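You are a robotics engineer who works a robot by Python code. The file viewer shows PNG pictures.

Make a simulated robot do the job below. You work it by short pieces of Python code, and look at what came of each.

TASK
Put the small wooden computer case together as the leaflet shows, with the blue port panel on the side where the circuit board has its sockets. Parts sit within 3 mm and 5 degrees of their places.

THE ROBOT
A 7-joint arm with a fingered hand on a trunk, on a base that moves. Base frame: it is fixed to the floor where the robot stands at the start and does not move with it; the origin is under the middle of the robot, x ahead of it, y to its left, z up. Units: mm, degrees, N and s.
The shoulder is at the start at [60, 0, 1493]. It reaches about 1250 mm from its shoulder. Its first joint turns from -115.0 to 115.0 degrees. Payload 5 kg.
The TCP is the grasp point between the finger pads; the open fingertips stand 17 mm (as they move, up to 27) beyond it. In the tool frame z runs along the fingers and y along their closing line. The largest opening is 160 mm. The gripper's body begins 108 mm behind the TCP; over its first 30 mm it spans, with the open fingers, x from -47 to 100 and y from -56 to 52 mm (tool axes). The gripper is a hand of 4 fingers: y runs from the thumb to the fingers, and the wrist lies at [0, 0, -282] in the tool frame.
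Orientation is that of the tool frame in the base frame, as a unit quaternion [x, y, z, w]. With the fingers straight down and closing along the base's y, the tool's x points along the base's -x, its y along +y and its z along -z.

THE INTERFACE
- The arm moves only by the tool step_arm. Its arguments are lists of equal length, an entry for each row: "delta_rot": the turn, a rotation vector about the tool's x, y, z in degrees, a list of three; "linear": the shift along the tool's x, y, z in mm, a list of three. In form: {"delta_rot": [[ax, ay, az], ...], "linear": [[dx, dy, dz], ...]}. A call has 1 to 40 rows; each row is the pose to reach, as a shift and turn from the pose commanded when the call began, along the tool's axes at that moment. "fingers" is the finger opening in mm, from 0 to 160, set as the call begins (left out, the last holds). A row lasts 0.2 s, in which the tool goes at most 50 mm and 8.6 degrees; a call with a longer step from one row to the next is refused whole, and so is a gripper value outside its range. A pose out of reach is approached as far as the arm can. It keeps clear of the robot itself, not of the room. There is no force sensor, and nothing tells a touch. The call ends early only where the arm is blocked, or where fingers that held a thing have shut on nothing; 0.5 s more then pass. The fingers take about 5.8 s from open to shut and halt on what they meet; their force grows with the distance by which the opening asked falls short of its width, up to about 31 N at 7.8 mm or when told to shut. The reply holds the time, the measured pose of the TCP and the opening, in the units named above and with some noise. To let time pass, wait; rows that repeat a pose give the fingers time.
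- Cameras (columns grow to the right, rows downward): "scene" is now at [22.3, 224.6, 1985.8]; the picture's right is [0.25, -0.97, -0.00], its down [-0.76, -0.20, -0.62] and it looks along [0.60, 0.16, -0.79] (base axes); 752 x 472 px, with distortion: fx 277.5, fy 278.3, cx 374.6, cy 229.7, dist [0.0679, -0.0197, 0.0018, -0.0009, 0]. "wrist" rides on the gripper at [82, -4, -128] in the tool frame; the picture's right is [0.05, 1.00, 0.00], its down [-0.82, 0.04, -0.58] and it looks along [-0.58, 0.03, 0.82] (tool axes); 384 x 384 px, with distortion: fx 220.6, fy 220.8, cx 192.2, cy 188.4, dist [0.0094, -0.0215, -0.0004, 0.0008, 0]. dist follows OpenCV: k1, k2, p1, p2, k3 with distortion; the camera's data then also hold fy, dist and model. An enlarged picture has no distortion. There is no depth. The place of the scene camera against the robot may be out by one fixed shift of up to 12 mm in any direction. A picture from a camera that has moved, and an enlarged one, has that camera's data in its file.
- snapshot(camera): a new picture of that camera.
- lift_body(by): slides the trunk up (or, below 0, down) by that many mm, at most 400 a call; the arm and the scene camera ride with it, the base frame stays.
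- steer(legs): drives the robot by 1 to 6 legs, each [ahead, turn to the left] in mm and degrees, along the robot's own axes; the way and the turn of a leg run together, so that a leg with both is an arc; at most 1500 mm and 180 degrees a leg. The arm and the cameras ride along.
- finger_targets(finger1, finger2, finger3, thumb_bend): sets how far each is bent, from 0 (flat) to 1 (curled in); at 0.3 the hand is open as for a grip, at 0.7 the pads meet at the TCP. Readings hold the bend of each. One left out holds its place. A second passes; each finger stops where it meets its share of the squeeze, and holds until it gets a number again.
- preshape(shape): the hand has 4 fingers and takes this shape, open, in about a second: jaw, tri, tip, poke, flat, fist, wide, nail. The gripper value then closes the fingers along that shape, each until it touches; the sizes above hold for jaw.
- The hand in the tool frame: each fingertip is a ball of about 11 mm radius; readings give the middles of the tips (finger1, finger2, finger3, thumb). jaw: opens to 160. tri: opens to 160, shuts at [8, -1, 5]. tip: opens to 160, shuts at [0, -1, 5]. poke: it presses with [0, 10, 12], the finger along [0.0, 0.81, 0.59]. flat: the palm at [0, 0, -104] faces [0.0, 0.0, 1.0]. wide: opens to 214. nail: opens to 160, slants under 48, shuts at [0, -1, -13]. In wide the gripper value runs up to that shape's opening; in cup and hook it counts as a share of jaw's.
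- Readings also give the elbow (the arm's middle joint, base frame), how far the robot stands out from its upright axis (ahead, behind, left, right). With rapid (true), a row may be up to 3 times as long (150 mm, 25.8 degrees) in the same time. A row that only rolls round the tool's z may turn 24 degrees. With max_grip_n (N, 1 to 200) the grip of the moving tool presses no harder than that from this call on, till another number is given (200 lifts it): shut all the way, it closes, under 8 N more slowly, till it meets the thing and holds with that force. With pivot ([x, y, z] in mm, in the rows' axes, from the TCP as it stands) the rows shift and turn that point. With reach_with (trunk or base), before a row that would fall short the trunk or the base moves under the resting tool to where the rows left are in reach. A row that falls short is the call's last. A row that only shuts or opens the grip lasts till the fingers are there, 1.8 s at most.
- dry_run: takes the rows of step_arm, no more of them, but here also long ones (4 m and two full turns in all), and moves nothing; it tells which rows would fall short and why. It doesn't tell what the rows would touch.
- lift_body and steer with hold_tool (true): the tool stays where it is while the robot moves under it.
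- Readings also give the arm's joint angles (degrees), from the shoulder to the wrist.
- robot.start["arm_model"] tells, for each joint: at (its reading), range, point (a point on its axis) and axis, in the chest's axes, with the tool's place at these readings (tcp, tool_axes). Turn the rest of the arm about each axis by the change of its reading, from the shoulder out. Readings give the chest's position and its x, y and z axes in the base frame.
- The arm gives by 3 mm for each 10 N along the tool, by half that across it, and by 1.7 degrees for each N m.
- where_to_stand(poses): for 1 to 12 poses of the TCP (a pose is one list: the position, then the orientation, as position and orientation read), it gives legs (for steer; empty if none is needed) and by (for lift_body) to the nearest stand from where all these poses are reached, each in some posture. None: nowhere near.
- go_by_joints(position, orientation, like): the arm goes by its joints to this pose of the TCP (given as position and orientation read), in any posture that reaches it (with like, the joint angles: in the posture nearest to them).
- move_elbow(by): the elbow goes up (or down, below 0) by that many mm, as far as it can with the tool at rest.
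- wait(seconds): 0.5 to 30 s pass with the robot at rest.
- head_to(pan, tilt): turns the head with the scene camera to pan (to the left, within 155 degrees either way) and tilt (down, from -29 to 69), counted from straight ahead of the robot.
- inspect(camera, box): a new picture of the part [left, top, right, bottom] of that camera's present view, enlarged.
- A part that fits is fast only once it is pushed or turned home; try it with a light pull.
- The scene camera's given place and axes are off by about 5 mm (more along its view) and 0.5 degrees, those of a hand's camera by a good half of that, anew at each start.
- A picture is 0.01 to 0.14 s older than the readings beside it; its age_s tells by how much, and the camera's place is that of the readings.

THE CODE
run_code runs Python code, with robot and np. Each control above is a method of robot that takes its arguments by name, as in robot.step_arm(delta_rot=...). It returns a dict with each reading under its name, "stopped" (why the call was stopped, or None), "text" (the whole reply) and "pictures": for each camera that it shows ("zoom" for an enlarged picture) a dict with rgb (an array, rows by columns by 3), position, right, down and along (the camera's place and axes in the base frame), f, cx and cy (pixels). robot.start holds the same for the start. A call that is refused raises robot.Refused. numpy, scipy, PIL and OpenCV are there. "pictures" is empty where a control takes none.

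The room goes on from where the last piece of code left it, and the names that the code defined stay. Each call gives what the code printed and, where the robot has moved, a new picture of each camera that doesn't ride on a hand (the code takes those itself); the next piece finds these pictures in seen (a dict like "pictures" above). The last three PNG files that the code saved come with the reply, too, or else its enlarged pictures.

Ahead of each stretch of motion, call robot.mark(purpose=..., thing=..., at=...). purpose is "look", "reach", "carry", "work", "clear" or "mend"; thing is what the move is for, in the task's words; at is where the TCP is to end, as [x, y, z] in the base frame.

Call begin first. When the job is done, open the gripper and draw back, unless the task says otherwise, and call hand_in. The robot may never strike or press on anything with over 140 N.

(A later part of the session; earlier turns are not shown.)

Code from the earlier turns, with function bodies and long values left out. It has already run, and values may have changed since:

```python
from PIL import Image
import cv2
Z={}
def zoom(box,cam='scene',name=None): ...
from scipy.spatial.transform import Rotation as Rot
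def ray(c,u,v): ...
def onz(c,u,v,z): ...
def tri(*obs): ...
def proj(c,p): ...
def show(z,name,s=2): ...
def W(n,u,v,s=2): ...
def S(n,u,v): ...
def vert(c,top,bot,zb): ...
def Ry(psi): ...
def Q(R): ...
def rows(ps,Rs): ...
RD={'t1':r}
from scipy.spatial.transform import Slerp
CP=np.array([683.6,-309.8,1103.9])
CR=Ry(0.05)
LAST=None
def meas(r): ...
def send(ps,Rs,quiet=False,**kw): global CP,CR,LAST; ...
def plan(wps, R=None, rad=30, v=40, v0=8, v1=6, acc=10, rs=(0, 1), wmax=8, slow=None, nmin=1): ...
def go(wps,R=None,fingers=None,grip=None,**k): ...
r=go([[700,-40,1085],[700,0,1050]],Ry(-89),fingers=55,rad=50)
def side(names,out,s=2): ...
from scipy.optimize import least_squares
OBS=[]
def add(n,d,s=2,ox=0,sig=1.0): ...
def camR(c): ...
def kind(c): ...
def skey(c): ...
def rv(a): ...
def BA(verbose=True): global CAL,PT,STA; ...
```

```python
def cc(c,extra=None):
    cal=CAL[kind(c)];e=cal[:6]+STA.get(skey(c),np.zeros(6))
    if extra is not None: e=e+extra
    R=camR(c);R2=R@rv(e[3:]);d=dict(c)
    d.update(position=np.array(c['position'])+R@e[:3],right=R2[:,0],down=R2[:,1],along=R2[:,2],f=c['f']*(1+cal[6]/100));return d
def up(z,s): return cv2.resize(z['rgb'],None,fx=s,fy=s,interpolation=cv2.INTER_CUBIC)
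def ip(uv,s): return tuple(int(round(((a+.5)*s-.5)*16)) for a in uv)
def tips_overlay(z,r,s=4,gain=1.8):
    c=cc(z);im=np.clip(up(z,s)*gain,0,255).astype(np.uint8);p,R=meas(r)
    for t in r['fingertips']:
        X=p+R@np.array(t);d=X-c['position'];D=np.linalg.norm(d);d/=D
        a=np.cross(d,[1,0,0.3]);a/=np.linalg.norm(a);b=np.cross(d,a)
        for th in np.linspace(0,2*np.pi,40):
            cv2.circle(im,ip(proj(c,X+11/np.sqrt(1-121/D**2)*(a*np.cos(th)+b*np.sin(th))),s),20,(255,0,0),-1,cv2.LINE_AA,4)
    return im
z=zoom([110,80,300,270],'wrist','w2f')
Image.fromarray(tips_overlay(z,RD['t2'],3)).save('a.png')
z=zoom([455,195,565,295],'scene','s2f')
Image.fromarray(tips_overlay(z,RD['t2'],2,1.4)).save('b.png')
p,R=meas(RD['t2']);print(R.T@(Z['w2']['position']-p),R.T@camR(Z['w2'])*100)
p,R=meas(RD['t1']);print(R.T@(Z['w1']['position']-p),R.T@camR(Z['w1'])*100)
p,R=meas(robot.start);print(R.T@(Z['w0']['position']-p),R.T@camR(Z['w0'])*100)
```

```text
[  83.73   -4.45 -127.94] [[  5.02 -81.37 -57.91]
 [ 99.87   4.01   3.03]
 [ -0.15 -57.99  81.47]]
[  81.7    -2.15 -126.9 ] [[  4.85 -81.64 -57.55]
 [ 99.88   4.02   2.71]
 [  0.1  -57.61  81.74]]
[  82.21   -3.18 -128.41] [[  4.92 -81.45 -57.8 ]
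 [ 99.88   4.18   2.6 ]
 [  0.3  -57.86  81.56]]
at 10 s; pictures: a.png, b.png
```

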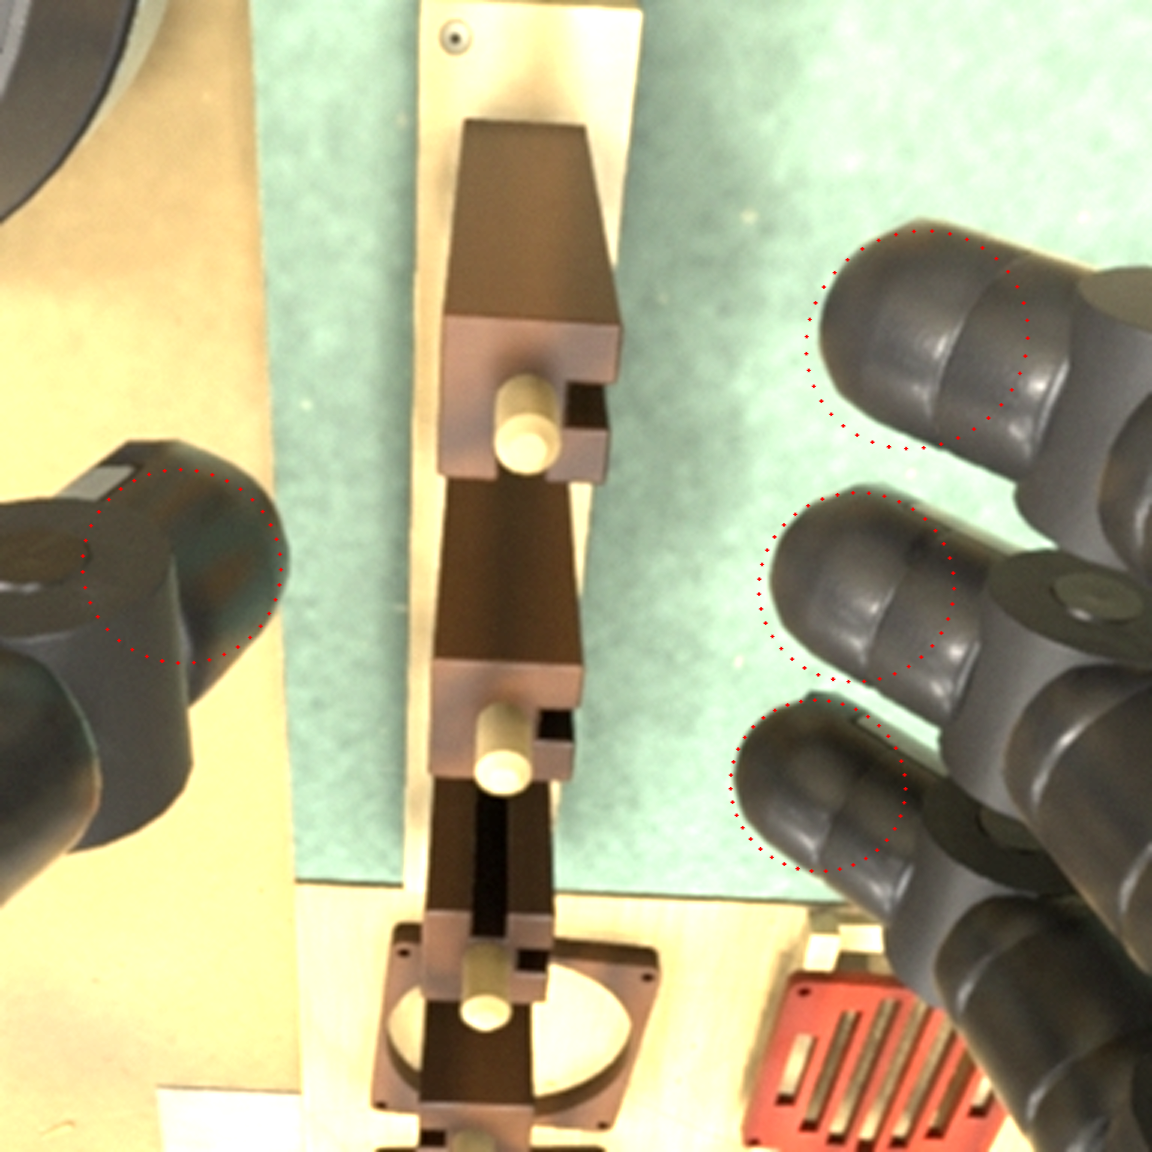

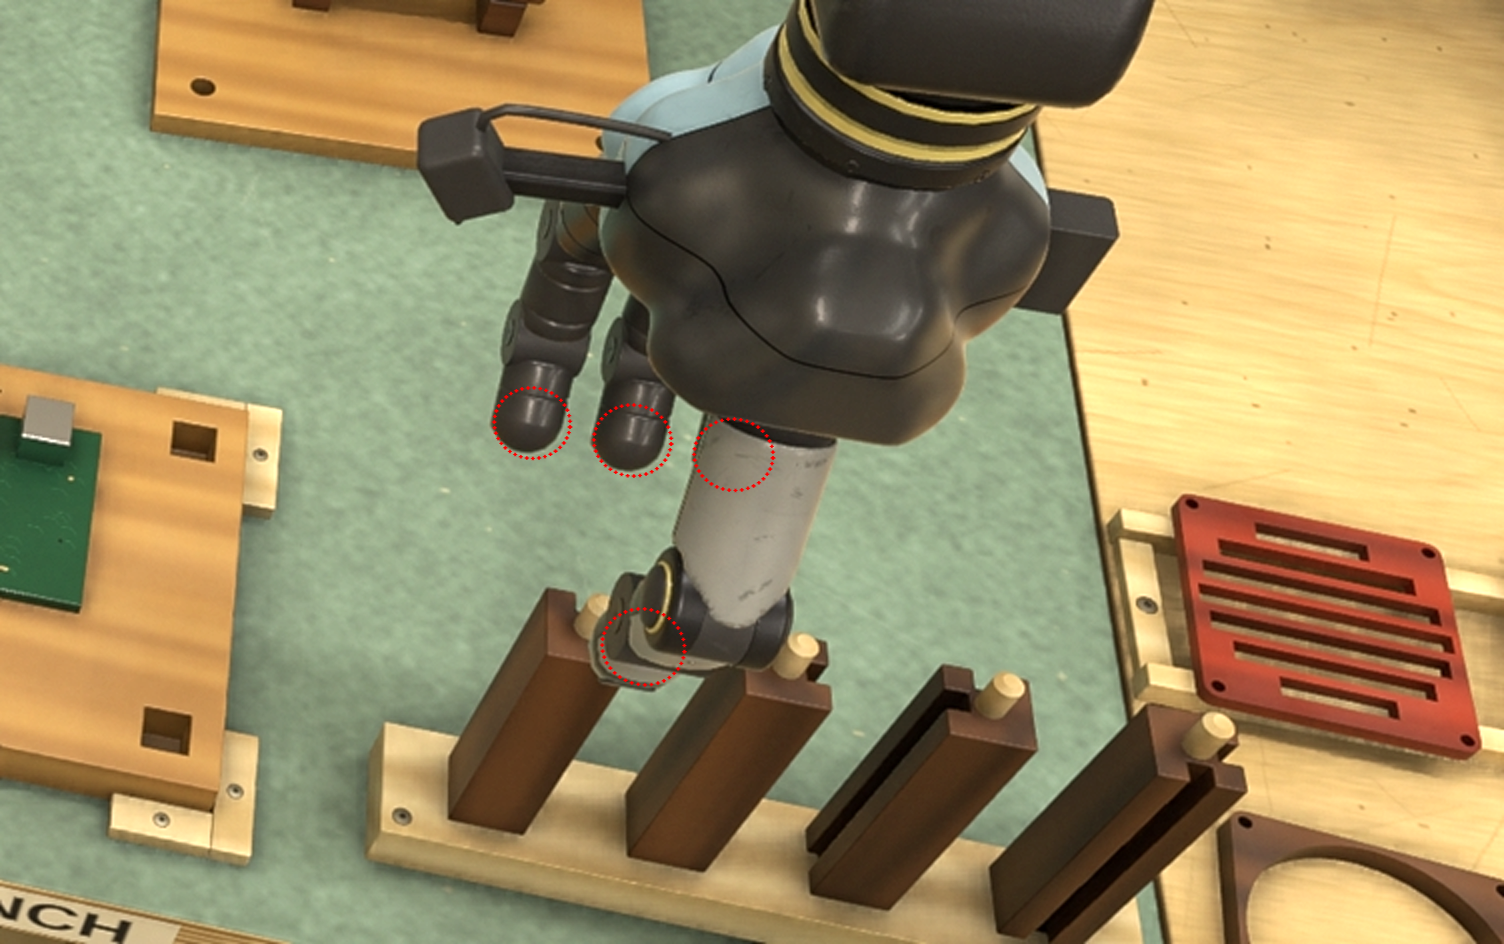

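```python
TC=np.array([82.2,-3.6,-128.2]);RC=camR(dict(right=[.0493,.9988,.001],down=[-.8148,.0407,-.5782],along=[-.5775,.0278,.8159]))
def tool(c):
    R=camR(c)@RC.T;return np.array(c['position'])-R@TC,R
def eul(R,Rref): return Rot.from_matrix(R@Rref.T).as_rotvec(degrees=True)
p,R=tool(Z['w2f']);print(p,eul(R,CR))
c=cc(Z['w2f']);mid=onz(c,*W('w2f',529.5,570,3)[1:],p[2]-5);print('mid of tips',mid)
POST={i:np.mean([PT['p%dt%s'%(i,k)] for k in('nl','nr','fl','fr')],0) for i in (1,2,3,4)}
HOLE={h:np.mean([PT['h'+h+k] for k in('nl','nr','fl','fr')],0) for h in ('nl','nr','fl','fr')}
print(POST,HOLE)
print('yaw rack',np.degrees(np.arctan2(POST[4][0]-POST[1][0],POST[1][1]-POST[4][1])),'base',np.degrees(np.arctan2(HOLE['nr'][0]-HOLE['nl'][0],170)),np.degrees(np.arctan2(HOLE['fr'][1]-HOLE['nr'][1],130)))
CP=np.array([701.3,2.0,1049.3])
r=go([[701.0-(mid[0]-701.3),-0.8,1020],[701.0-(mid[0]-701.3),-0.8,968]],Ry(-89.2),fingers=42,v=25,rad=15)
r=send([CP],[CR],fingers=17)
def look(n):
    z=zoom([110,50,300,240],'wrist',n);p,R=tool(z);print('tool by cam',p,'err',p-CP,eul(R,CR));return z
show(look('w3'),'a',3)
```

```text
[ 701.23    2.48 1049.  ] [-0.35  0.1  -0.13]
mid of tips [ 700.8     1.91 1044.  ]
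{1: array([701.39,  -0.77, 993.07]), 2: array([702.04, -60.92, 993.06]), 3: array([ 702.74, -120.82,  993.06]), 4: array([ 703.38, -180.85,  993.06])} {'nl': array([698.12, 279.15, 883.74]), 'nr': array([699.91, 109.28, 883.74]), 'fl': array([828.17, 280.49, 883.74]), 'fr': array([830.1 , 110.85, 883.74])}
yaw rack 0.6311093810060593 base 0.6006529414052213 0.6949233037354826
n 5 stopped None t 11.3 pos [701.1  -0.5 967.6] err [-0.4  0.3 -0.4] roterr [0.   0.   0.01] w 42.4
  tips [[29.9, 30.8, 5.9], [-0.4, 30.4, 5.8], [-30.2, 30.6, 6.3], [0.2, -34.1, 4.6]] 
  q [5.6, 24.5, 6.6, 130.9, -6.6, 24.9, 5.4] chest [164.5, -0.3, 1213.1]
n 1 stopped None t 12.8 pos [700.3  -0.5 968.1] err [-1.2  0.3  0.1] roterr [-0.08 -0.08  0.01] w 20.9
  tips [[29.7, 9.5, 2.6], [0.2, 24.8, 5.8], [-30.3, 10.4, 2.0], [-0.4, -16.9, 1.2]] 
  q [5.5, 24.5, 6.5, 131.1, -6.6, 24.6, 5.5] chest [164.4, -0.1, 1213.1]
tool by cam [700.94   0.58 966.76] err [-0.56  1.38 -1.24] [-0.04 -0.1   0.11]
at 13 s; pictures: scene, a.png
```

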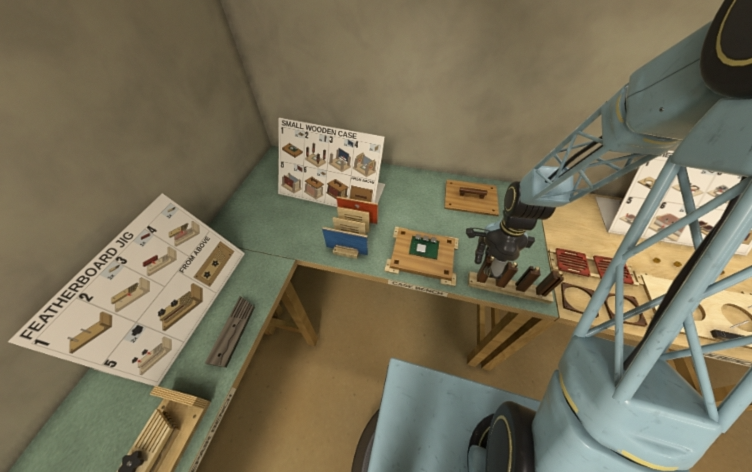

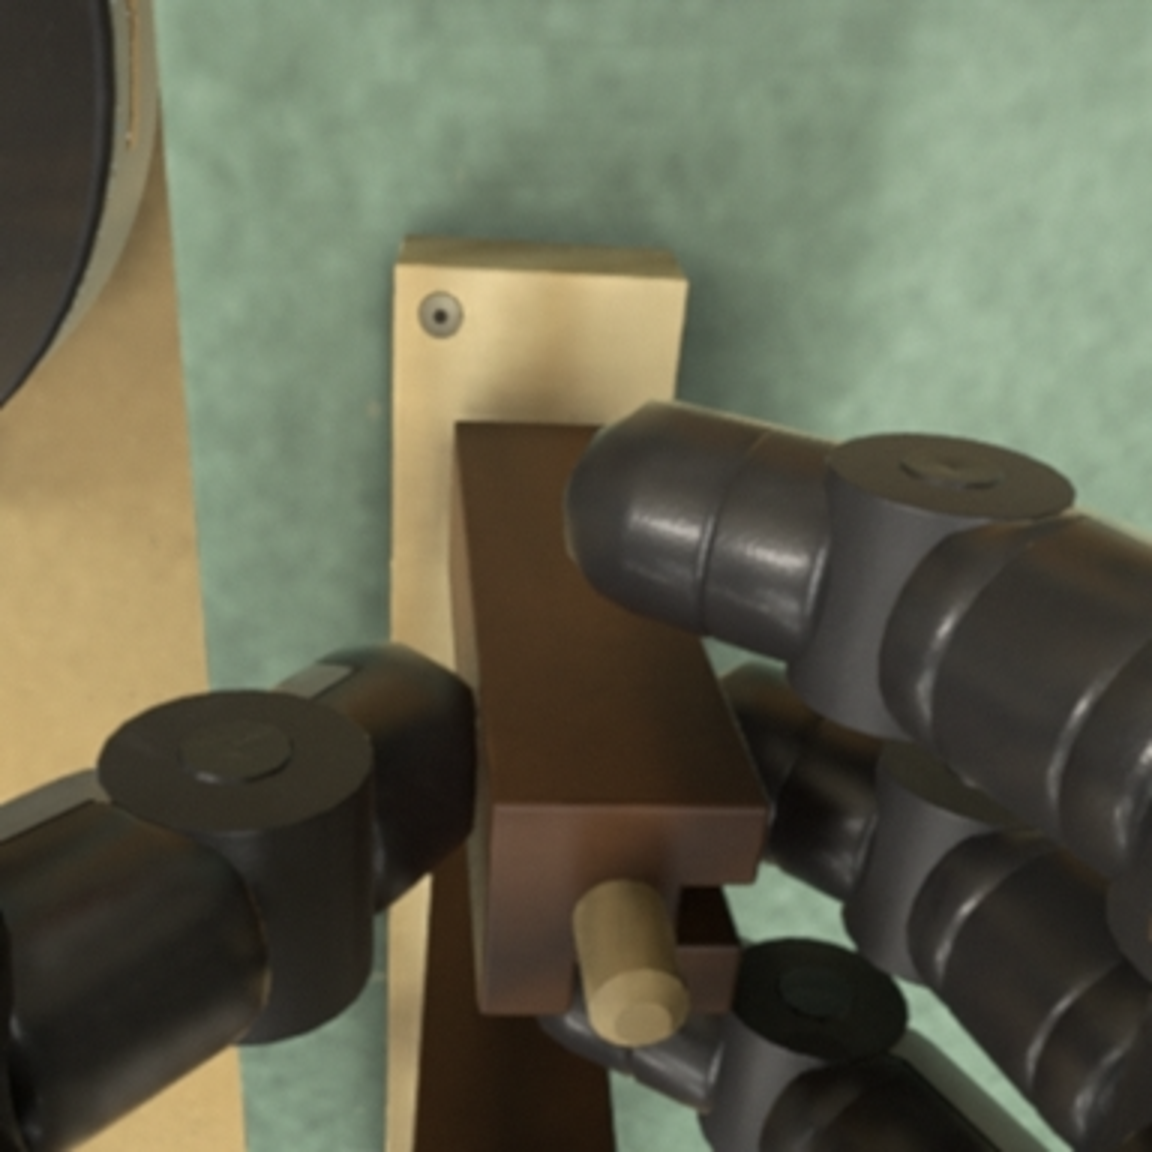

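```python
def sbox(P,w=75,h=None):
    c=Z['s1'];q=camR(c).T@(np.array(P)-c['position'])
    K=np.array([[c['f'],0,c['cx']],[0,c['fy'],c['cy']],[0,0,1]])
    u,v=cv2.projectPoints(q[None],np.zeros(3),np.zeros(3),K,np.array(c['dist']))[0].ravel();h=h or w*472/752
    return [int(u-w/2),int(v-h/2),int(u+w/2),int(v+h/2)]
z=zoom(sbox([701,0,940],75),'scene','s3');show(z,'b')
```

```text
at 13 s; pictures: b.png
```

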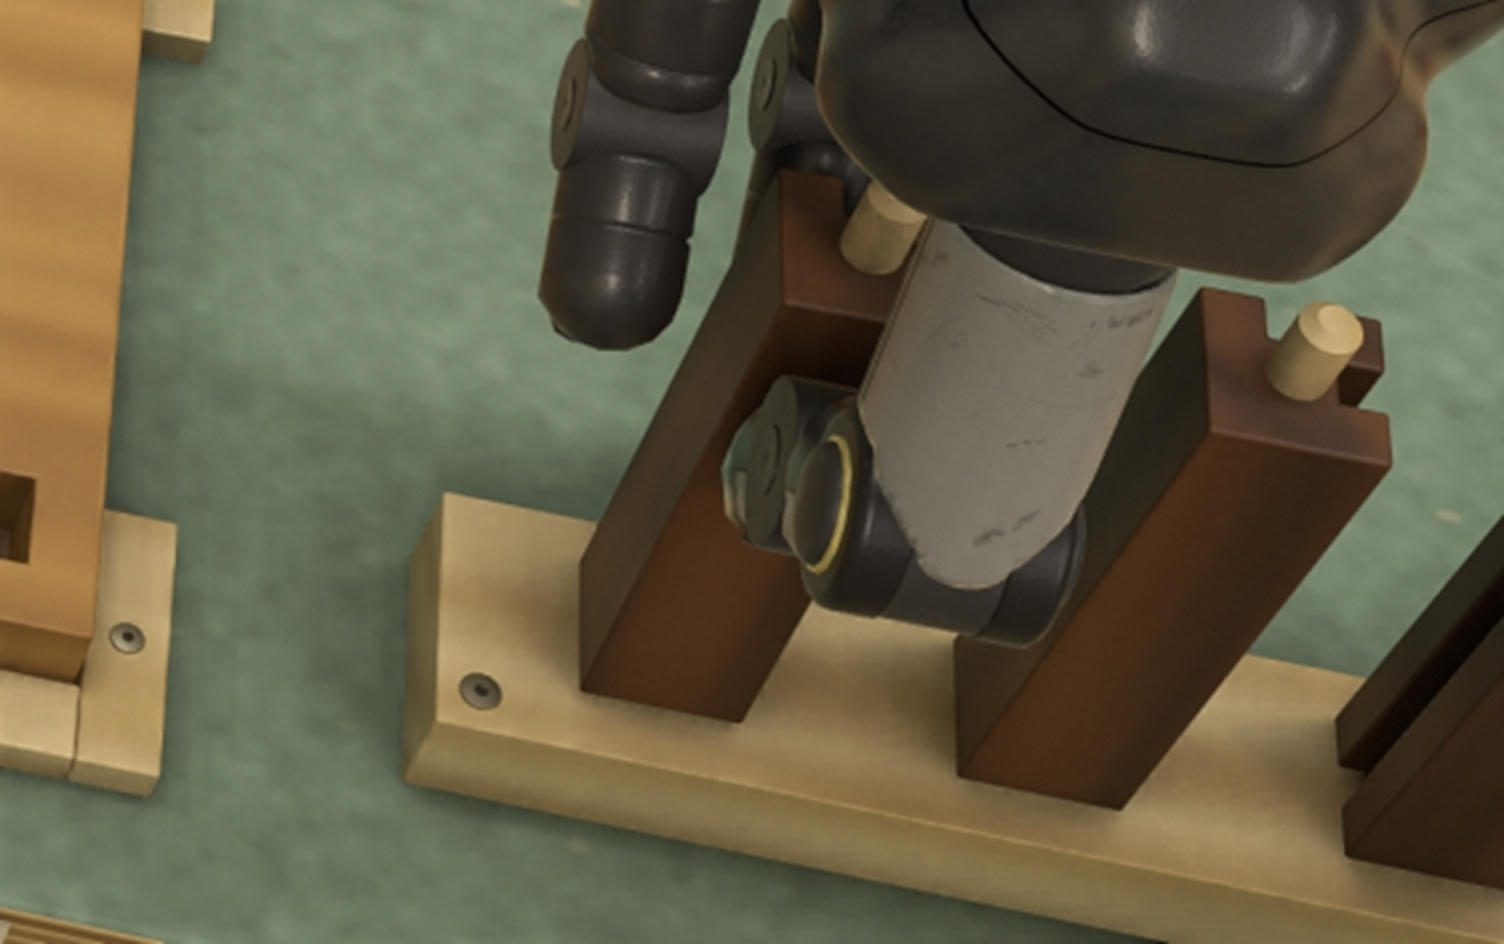

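```python
hw=12.75;PH=109.5
PM={'pin':np.array([0,0,124.5])}
for a,sx in (('n',-1),('f',1)):
    for b_,sy in (('l',1),('r',-1)):
        PM['t'+a+b_]=np.array([sx*hw,sy*hw,PH]);PM['b'+a+b_]=np.array([sx*hw,sy*hw,0])
SREF=cc(Z['base1'])
def cam(n,extra=np.zeros(6)):
    c=Z[n]
    if kind(c)=='s' and np.linalg.norm(c['position']-Z['base1']['position'])<3:
        c=dict(c);c.update({k:Z['base1'][k] for k in('position','right','down','along')})
    return cc(c,extra)
def fit(model,views,p0,R0_=np.eye(3),prior=(50,20)):
    # views: (name, scale, xoffset, {model pts}, {static pts}); returns pose of the model in the base frame
    keys=sorted({skey(Z[v[0]]) for v in views})
    def res(x):
        R=rv(x[3:6])@R0_;out=[(x[:3]-p0)/prior[0],x[3:6]/prior[1]]
        for i,k in enumerate(keys): out.append(x[6+6*i:12+6*i]/([.4,.4,.4,.1,.1,.1] if k[0]=='w' else [.3,.3,.3,.02,.02,.02]))
        for n,s,ox,mo,so in views:
            i=keys.index(skey(Z[n]));c=cam(n,x[6+6*i:12+6*i])
            for k,(u,v) in mo.items(): out.append((proj(c,x[:3]+R@model[k])-[(u-ox+.5)/s-.5,(v+.5)/s-.5])/.6)
            for k,(u,v) in so.items(): out.append((proj(c,PT[k])-[(u-ox+.5)/s-.5,(v+.5)/s-.5])/.6)
        return np.concatenate(out)
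    sol=least_squares(res,np.r_[p0,np.zeros(3+6*len(keys))],loss='soft_l1',f_scale=2);x=sol.x
    sd=np.sqrt(np.diag(np.linalg.inv(sol.jac.T@sol.jac)))
    print('pose',x[:3],'rot',x[3:6],'sd',sd[:6]);print(' cam',x[6:].reshape(-1,6).round(2).tolist(),'\n res',np.round(sol.fun[6+6*len(keys):],1))
    return x[:3],rv(x[3:6])@R0_
pp,pR=fit(PM,[('w3',3,0,dict(tnl=(495,803),tfl=(770,806),tnr=(481,1012),tfr=(731,1012),bnl=(456,422),pin=(641,1022)),dict(rsL=(440,315),rtnl=(395,263),rtfl=(688,281))),
 ('s3',2,0,dict(tnl=(782,303),tfl=(779,168),bnl=(581,689),bnr=(741,723),bfl=(580,563)),dict(rsL=(480,691),rtfl=(444,492),sRn=(127,638),p2tnl=(1211,431),p2bnl=(958,775)))],np.array([701,0,884.]))
```

```text
pose [702.31  -0.97 883.96] rot [-0.63  3.26  0.76] sd [0.23 0.16 0.33 0.08 0.1  0.24]
 cam [[-0.09, 0.08, -0.01, -0.01, -0.0, 0.0], [-0.18, 0.48, -0.06, -0.05, -0.04, -0.01]] 
 res [-0.3 -0.   0.5  0.2  0.4  0.6 -1.   0.7  0.7 -0.6  0.3 -0.7 -0.1 -0.  -0.6  0.3 -0.3 -0.1  0.4 -0.2 -0.7  0.2 -0.5  1.9  0.5  0.2  0.  -1.1  0.4  0.3  0.2
 -0.9 -0.1 -0.3 -0.4 -0.7 -0.   1.5]
at 13 s; pictures: none, as the robot has not moved
```

```python
def Rz(a): return rv([0,0,a])
def hold(pp,pR):
    global HP,HR
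    HP=CR.T@(pp-CP);HR=CR.T@pR;print('held at',HP)
def tp(P,Rp):
    R=Rp@HR.T;return np.array(P,float)-R@HP,R
def multi(segs,fingers=None,grip=None,dry=False):
    # several planned stretches sent as one flowing call
    global CP,CR
    p0,R0_=CP.copy(),CR.copy();ps=[];Rs=[]
    for wps,R,k in segs:
        a,b=plan(wps,R,**k);ps+=a;Rs+=b;CP,CR=a[-1],b[-1]
    CP,CR=p0,R0_;kw={}
    if dry:
        print(len(ps),robot.dry_run(**rows(ps,Rs))['text']);return ps,Rs
    if fingers is not None: kw['fingers']=fingers
    if grip is not None: kw['max_grip_n']=grip
    return send(ps,Rs,**kw)
YB=0.64;ZB=883.74;UP=np.array([0,0,1.])
hold(pp,pR)
a,Ra=tp([701.5,-0.9,ZB],Rz(YB));b,Rb=tp(HOLE['nl'],Rz(YB))
robot.mark(purpose='carry',thing='first corner post',at=b.tolist())
r=multi([([a+3*UP],Ra,dict(v=6,v0=5,v1=6)),([a+55*UP,b+55*UP,b+27*UP],Rb,dict(rad=[25,25],v0=7,v1=4,slow=[(0,18,10)]))])
r=send([CP],[CR],quiet=True)
z=zoom([150,70,270,230],'wrist','w4');show(z,'a',3);print(tool(z)[0]-CP)
z=zoom(sbox(HOLE['nl']+55*UP,90),'scene','s4');show(z,'b')
```

```text
held at [-0.18  0.81 84.04]
n 15 stopped None t 16.3 pos [692.6 279.2 993.2] err [ 0.06  0.82 -1.39] roterr [-0.06  0.09  0.05] w 16.5
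  tips [[30.9, 18.4, 6.8], [0.0, 18.2, 6.4], [-29.9, 19.3, 7.3], [-0.3, -20.9, 4.2]] 
  q [-23.5, 25.6, 9.4, 123.2, -10.7, 28.8, 40.3] chest [164.4, 0.9, 1213.5]
n 1 stopped None t 16.5 pos [692.8 279.2 993.2] err [ 0.26  0.82 -1.39] roterr [-0.06  0.09  0.05] w 16.5
[-0.06 -0.02 -2.52]
at 17 s; pictures: scene, a.png, b.png
```

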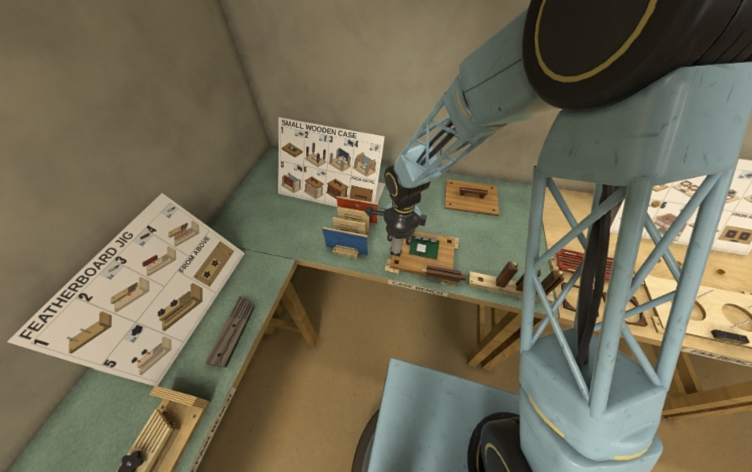

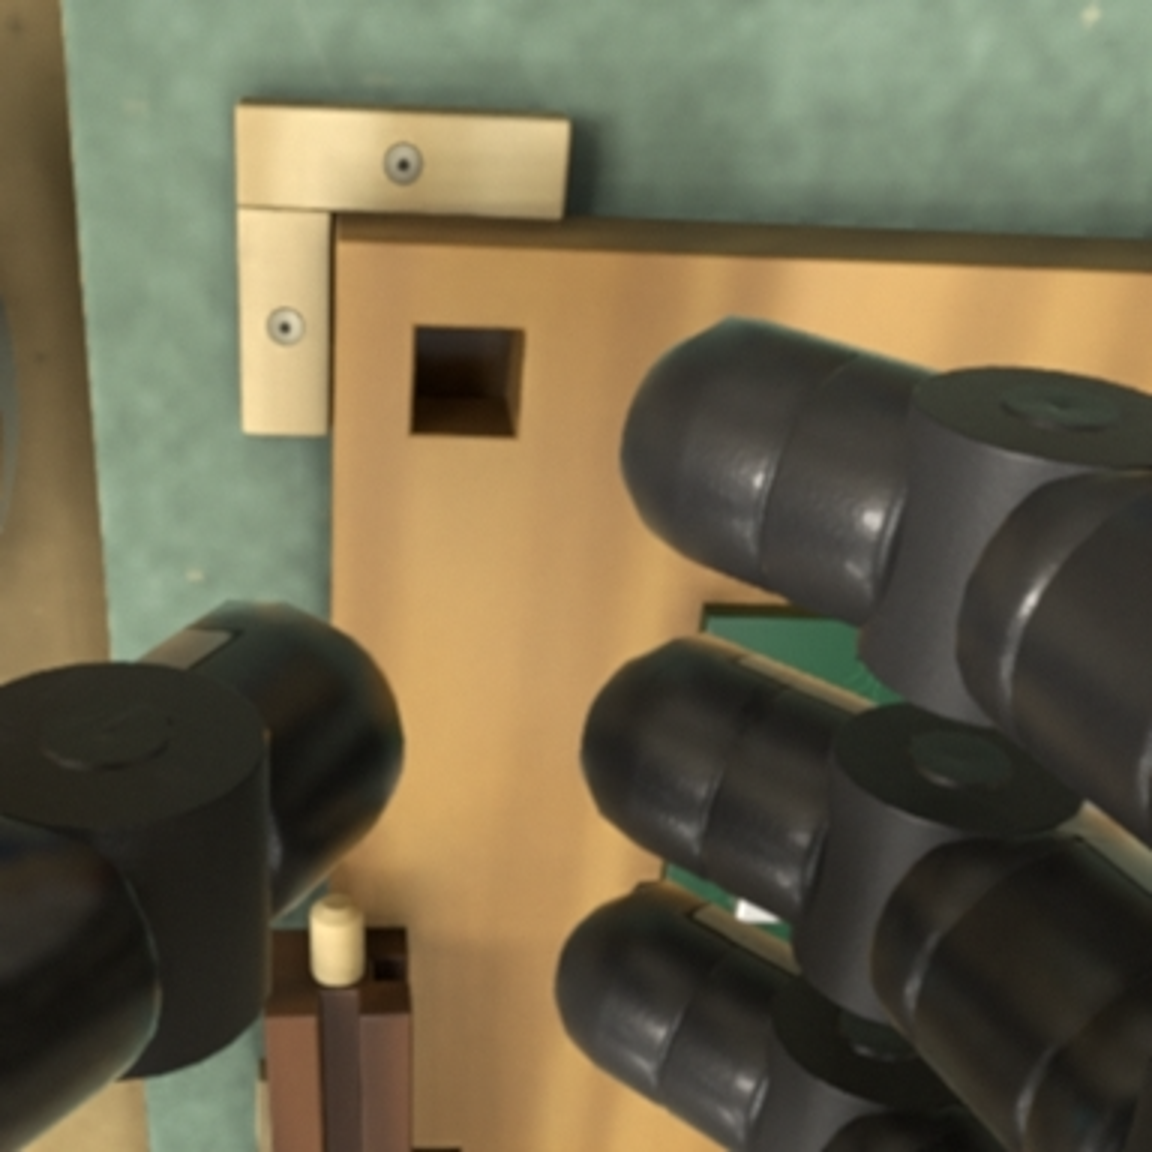

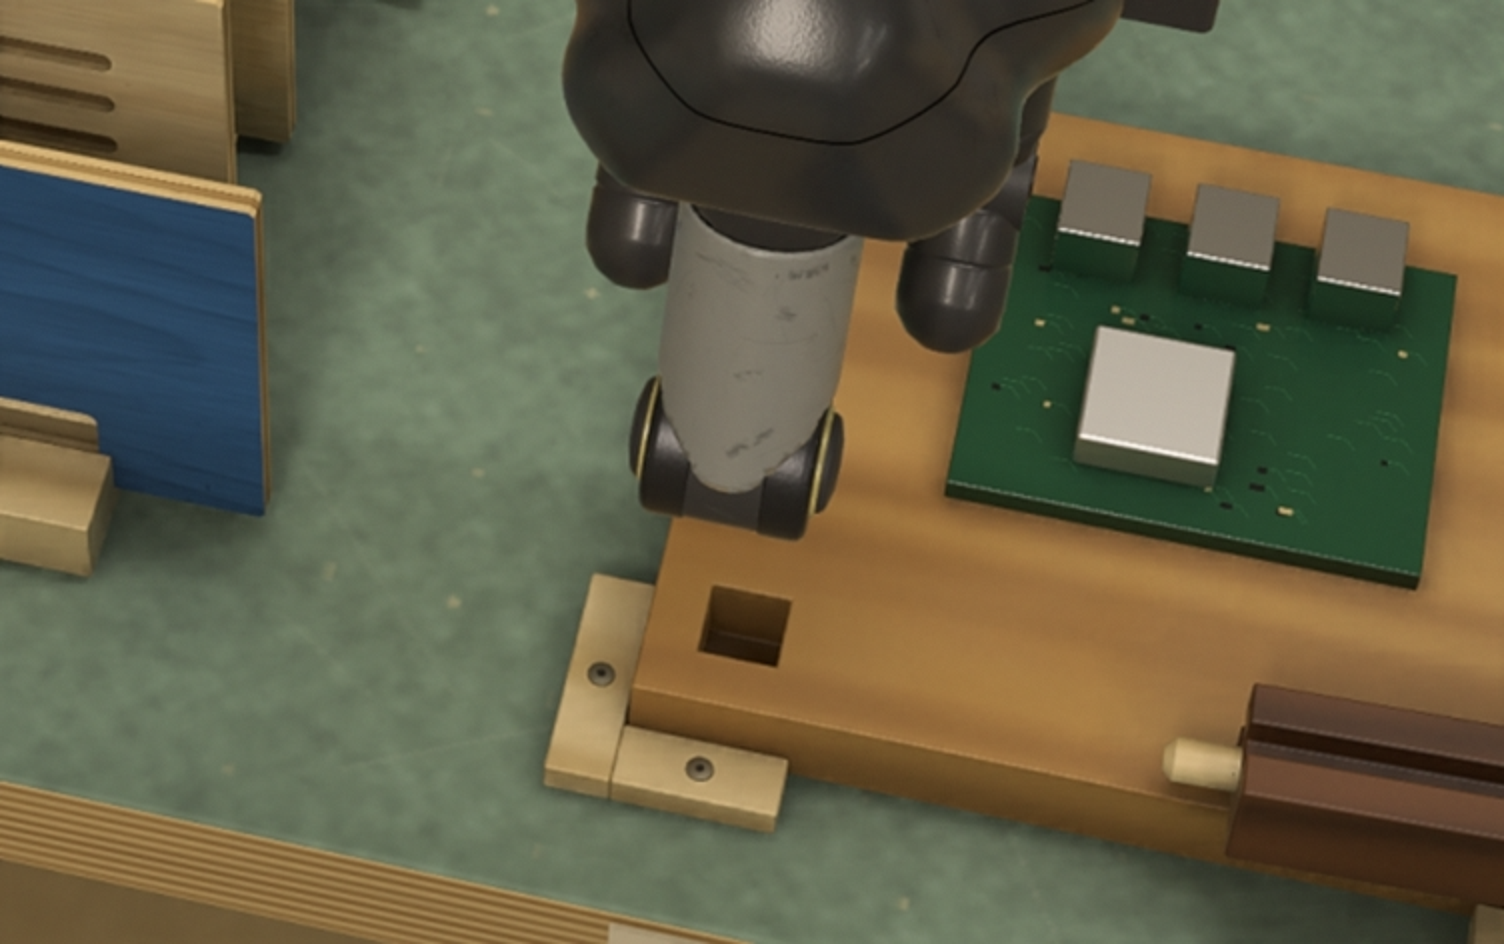

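```python
print(LAST['text'])
z=zoom(sbox([700,110,895],80),'scene','s4b');show(z,'a')
z=zoom([130,180,250,300],'wrist','w4b');show(z,'b',3)
z=zoom(sbox([700,20,895],50),'scene','s4c');show(z,'c')
```

```text
clock: 16.5
position: [692.8, 279.2, 993.2]
orientation: [0.702, 0.711, 0.023, 0.016]
gripper_width: 16.5
shape: jaw
bend: [0.66, 0.66, 0.66, 0.66]
fingertips: [[30.9, 18.4, 6.8], [0.0, 18.2, 6.4], [-29.9, 19.3, 7.3], [-0.3, -20.9, 4.2]]
joint angles: [-23.4, 25.6, 9.4, 123.2, -10.7, 28.8, 40.3]
elbow: [455.4, 106.6, 1643.9]
joints allow a turn about the tool's z of: [200.0, -260.0]
trunk travel left (down, up): [-568.0, 422.0]
robot x, y, heading: [161.7, 4.0, -0.3]
stands out: [595.0, 310.0, 385.0, 350.0]
chest position: [164.5, 1.0, 1213.4]
chest axes: [[1.0, -0.0023, 0.0], [0.0023, 1.0, -0.0002], [0.0, 0.0002, 1.0]]
head pan, tilt: [14.7, 51.8]
at 17 s; pictures: a.png, b.png, c.png
```

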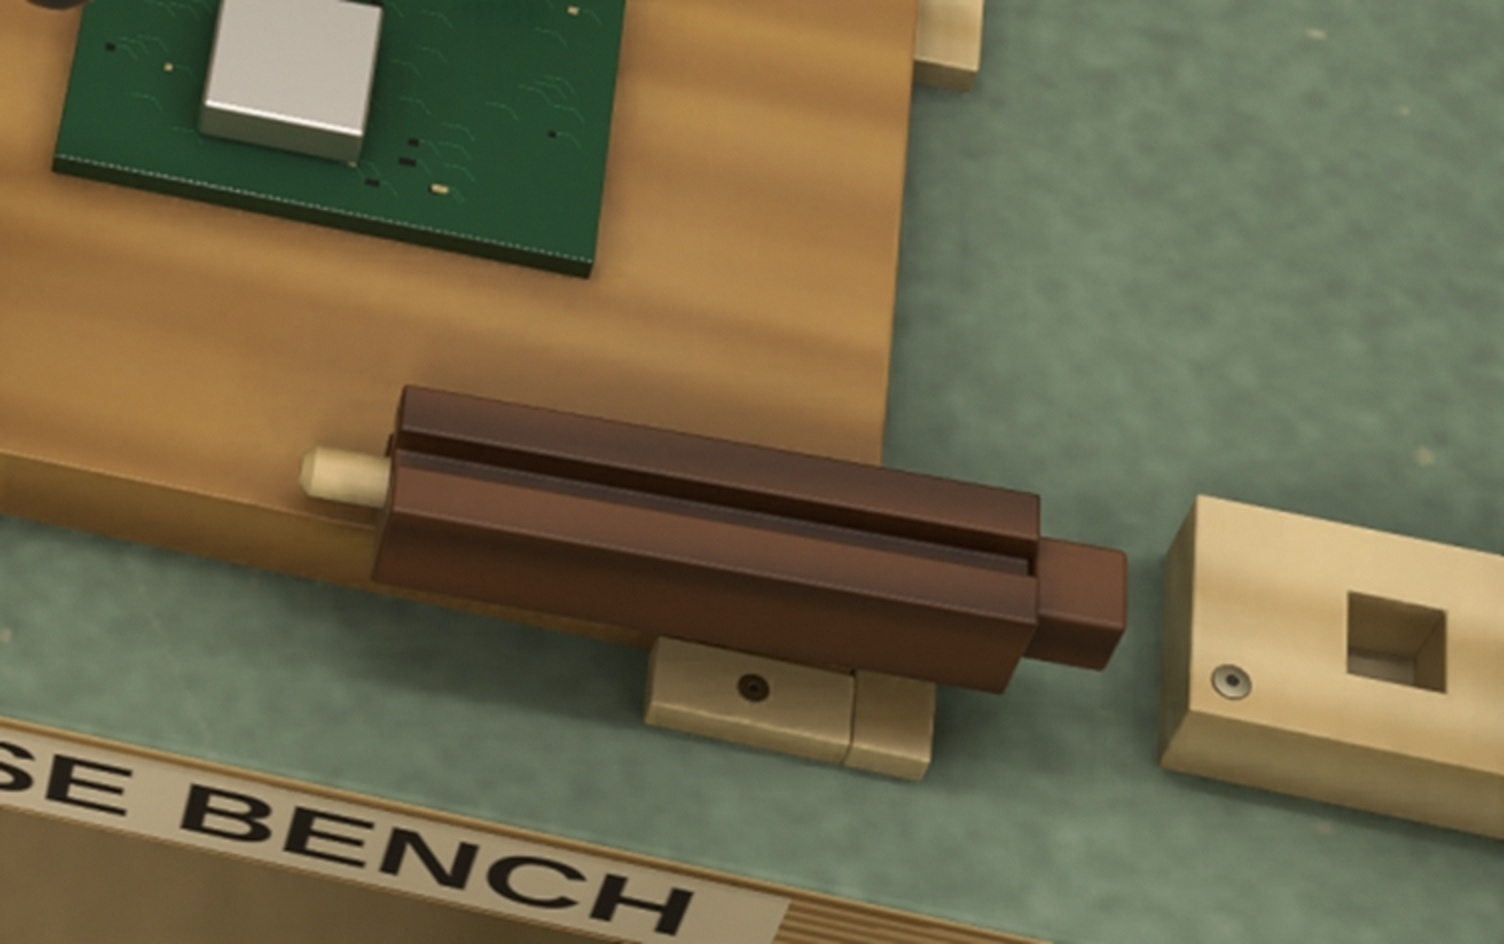

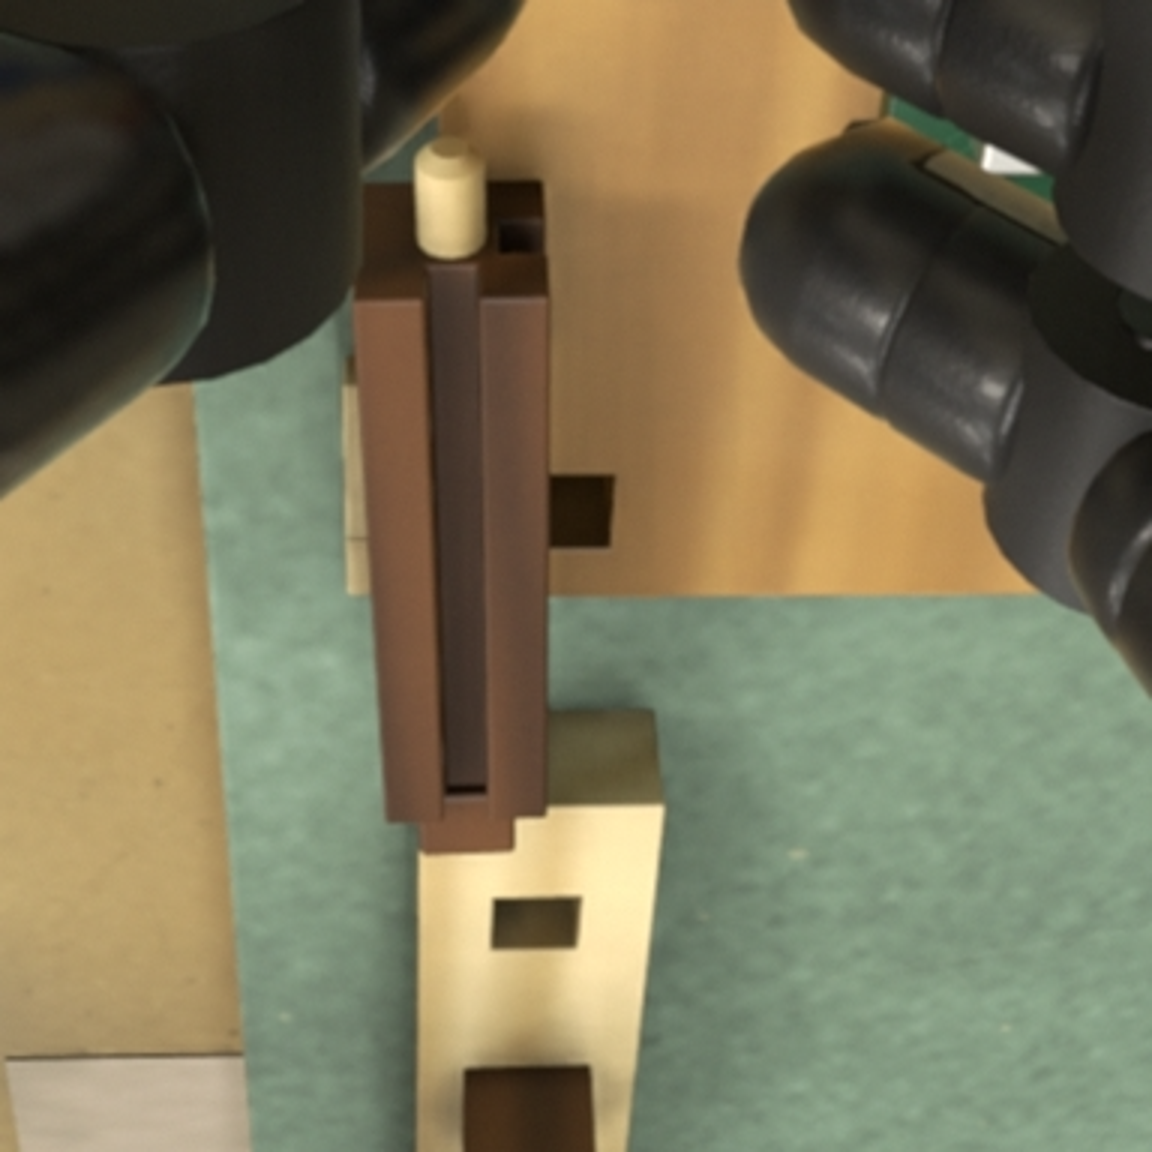

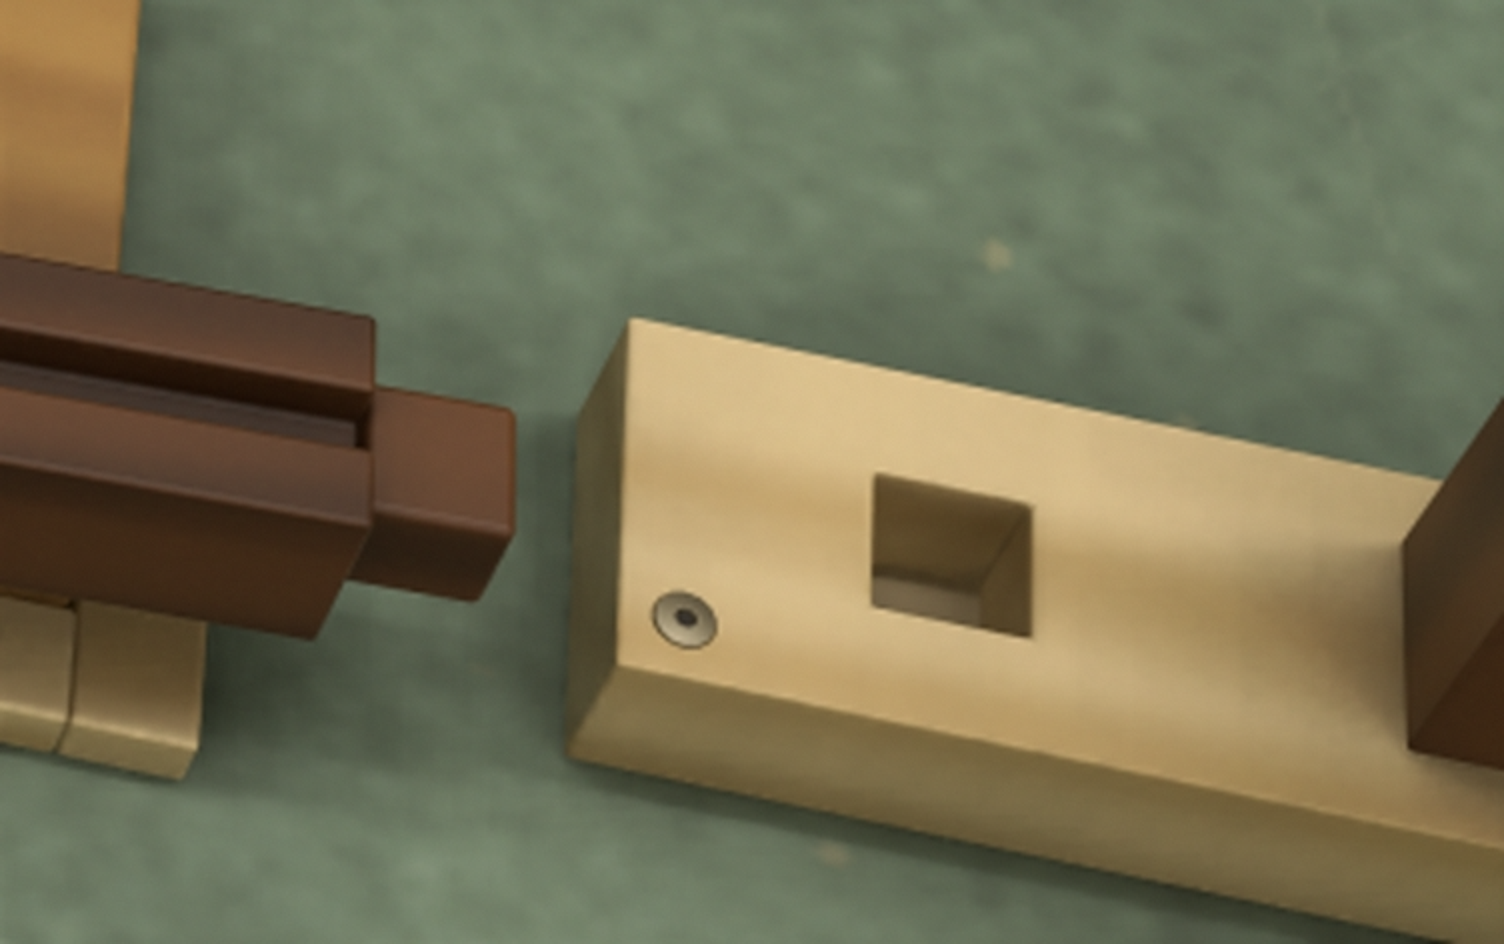

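```python
Rl=rv([-90,0,0])
pp,pR=fit(PM,[('s4b',2,0,dict(tfr=(404,384),tnr=(389,507),tnl=(372,579),bfr=(1041,495),bnr=(1035,622),bnl=(1002,693)),dict(rsL=(1231,681),rtfl=(1198,494),rtnl=(1190,710),sNr=(753,688))),
 ('w4b',3,0,dict(tnr=(355,299),tfr=(549,296),tfl=(543,180),bnr=(387,822),bfr=(548,816)),dict(rtfl=(665,804),hnrfl=(616,474),hnrfr=(611,548))),
 ('w4',3,0,{},dict(sLn=(403,163),sNl=(286,325),hnlnl=(414,324),hnlfl=(526,327),hnlnr=(410,436),hnlfr=(517,438),cnl=(338,240)))],np.array([683,70,897.]),Rl)
print(pR, 'mid',pp+pR@[0,0,55])
for uv in [(1128,552),(1125,628)]: print('tenon end',pR.T@(onz(cam('s4b'),*W('s4b',*uv)[1:],pp[2]+8)-pp))
for uv in [(874,472),(1034,505),(872,606),(1033,638)]: print('rack hole',onz(cam('s4c'),*W('s4c',*uv)[1:],ZB))
z=zoom([340,140,470,270],'scene','hand4');
def axes_overlay(n,wn,s=2):
    im=np.clip(up(Z[n],s)*1.5,0,255).astype(np.uint8);c=cam(n);p,R=tool(Z[wn])
    for zz in (-108,-138,-167,-212,-282):
        for xx in (-100,-75,-50,0,50,100):
            uv=proj(c,p+R@[xx,0,zz]);cv2.circle(im,ip(uv,s),50,(255,0,0),-1,cv2.LINE_AA,4)
            cv2.putText(im,'%d,%d'%(xx,zz),(int(uv[0]*s)+4,int(uv[1]*s)),0,.4,(255,255,0),1)
    return im
Image.fromarray(axes_overlay('hand4','w4')).save('a.png');Image.fromarray(axes_overlay('s2f','w2')).save('b.png');Image.fromarray(axes_overlay('hand1','w1')).save('c.png')
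```

```text
pose [686.22  66.62 896.91] rot [ 0.04 -0.24  2.55] sd [0.21 0.15 0.31 0.15 0.39 0.1 ]
 cam [[-0.22, 0.22, 0.02, -0.02, -0.02, 0.0], [0.26, 0.02, -1.24, -0.11, 0.03, 0.07]] 
 res [ 0.2 -0.8  1.8  1.  -1.6  1.  -1.6 -1.1  1.5  0.6 -0.6  0.2  0.6  0.6 -0.4 -0.2 -0.2 -1.5 -0.2  0.4 -0.2  0.7  1.   0.1  0.8 -1.5 -0.1  0.4 -0.7  0.7 -0.5
  0.6 -1.3 -0.   0.7  0.2  0.9 -1.1  0.5 -0.4 -1.6  0.6 -0.2  0.1  0.3  0.4  2.7 -0.2 -1.8 -0.6]
[[ 1.    0.   -0.04]
 [ 0.04  0.    1.  ]
 [ 0.   -1.    0.  ]] mid [683.77 121.56 896.94]
tenon end [  7.84  -7.98 -16.86]
tenon end [ -7.29  -8.04 -16.42]
rack hole [710.02   7.24 883.74]
rack hole [710.15  -9.75 883.74]
rack hole [693.24   7.06 883.74]
rack hole [693.56  -9.85 883.74]
at 17 s; pictures: a.png, b.png, c.png
```

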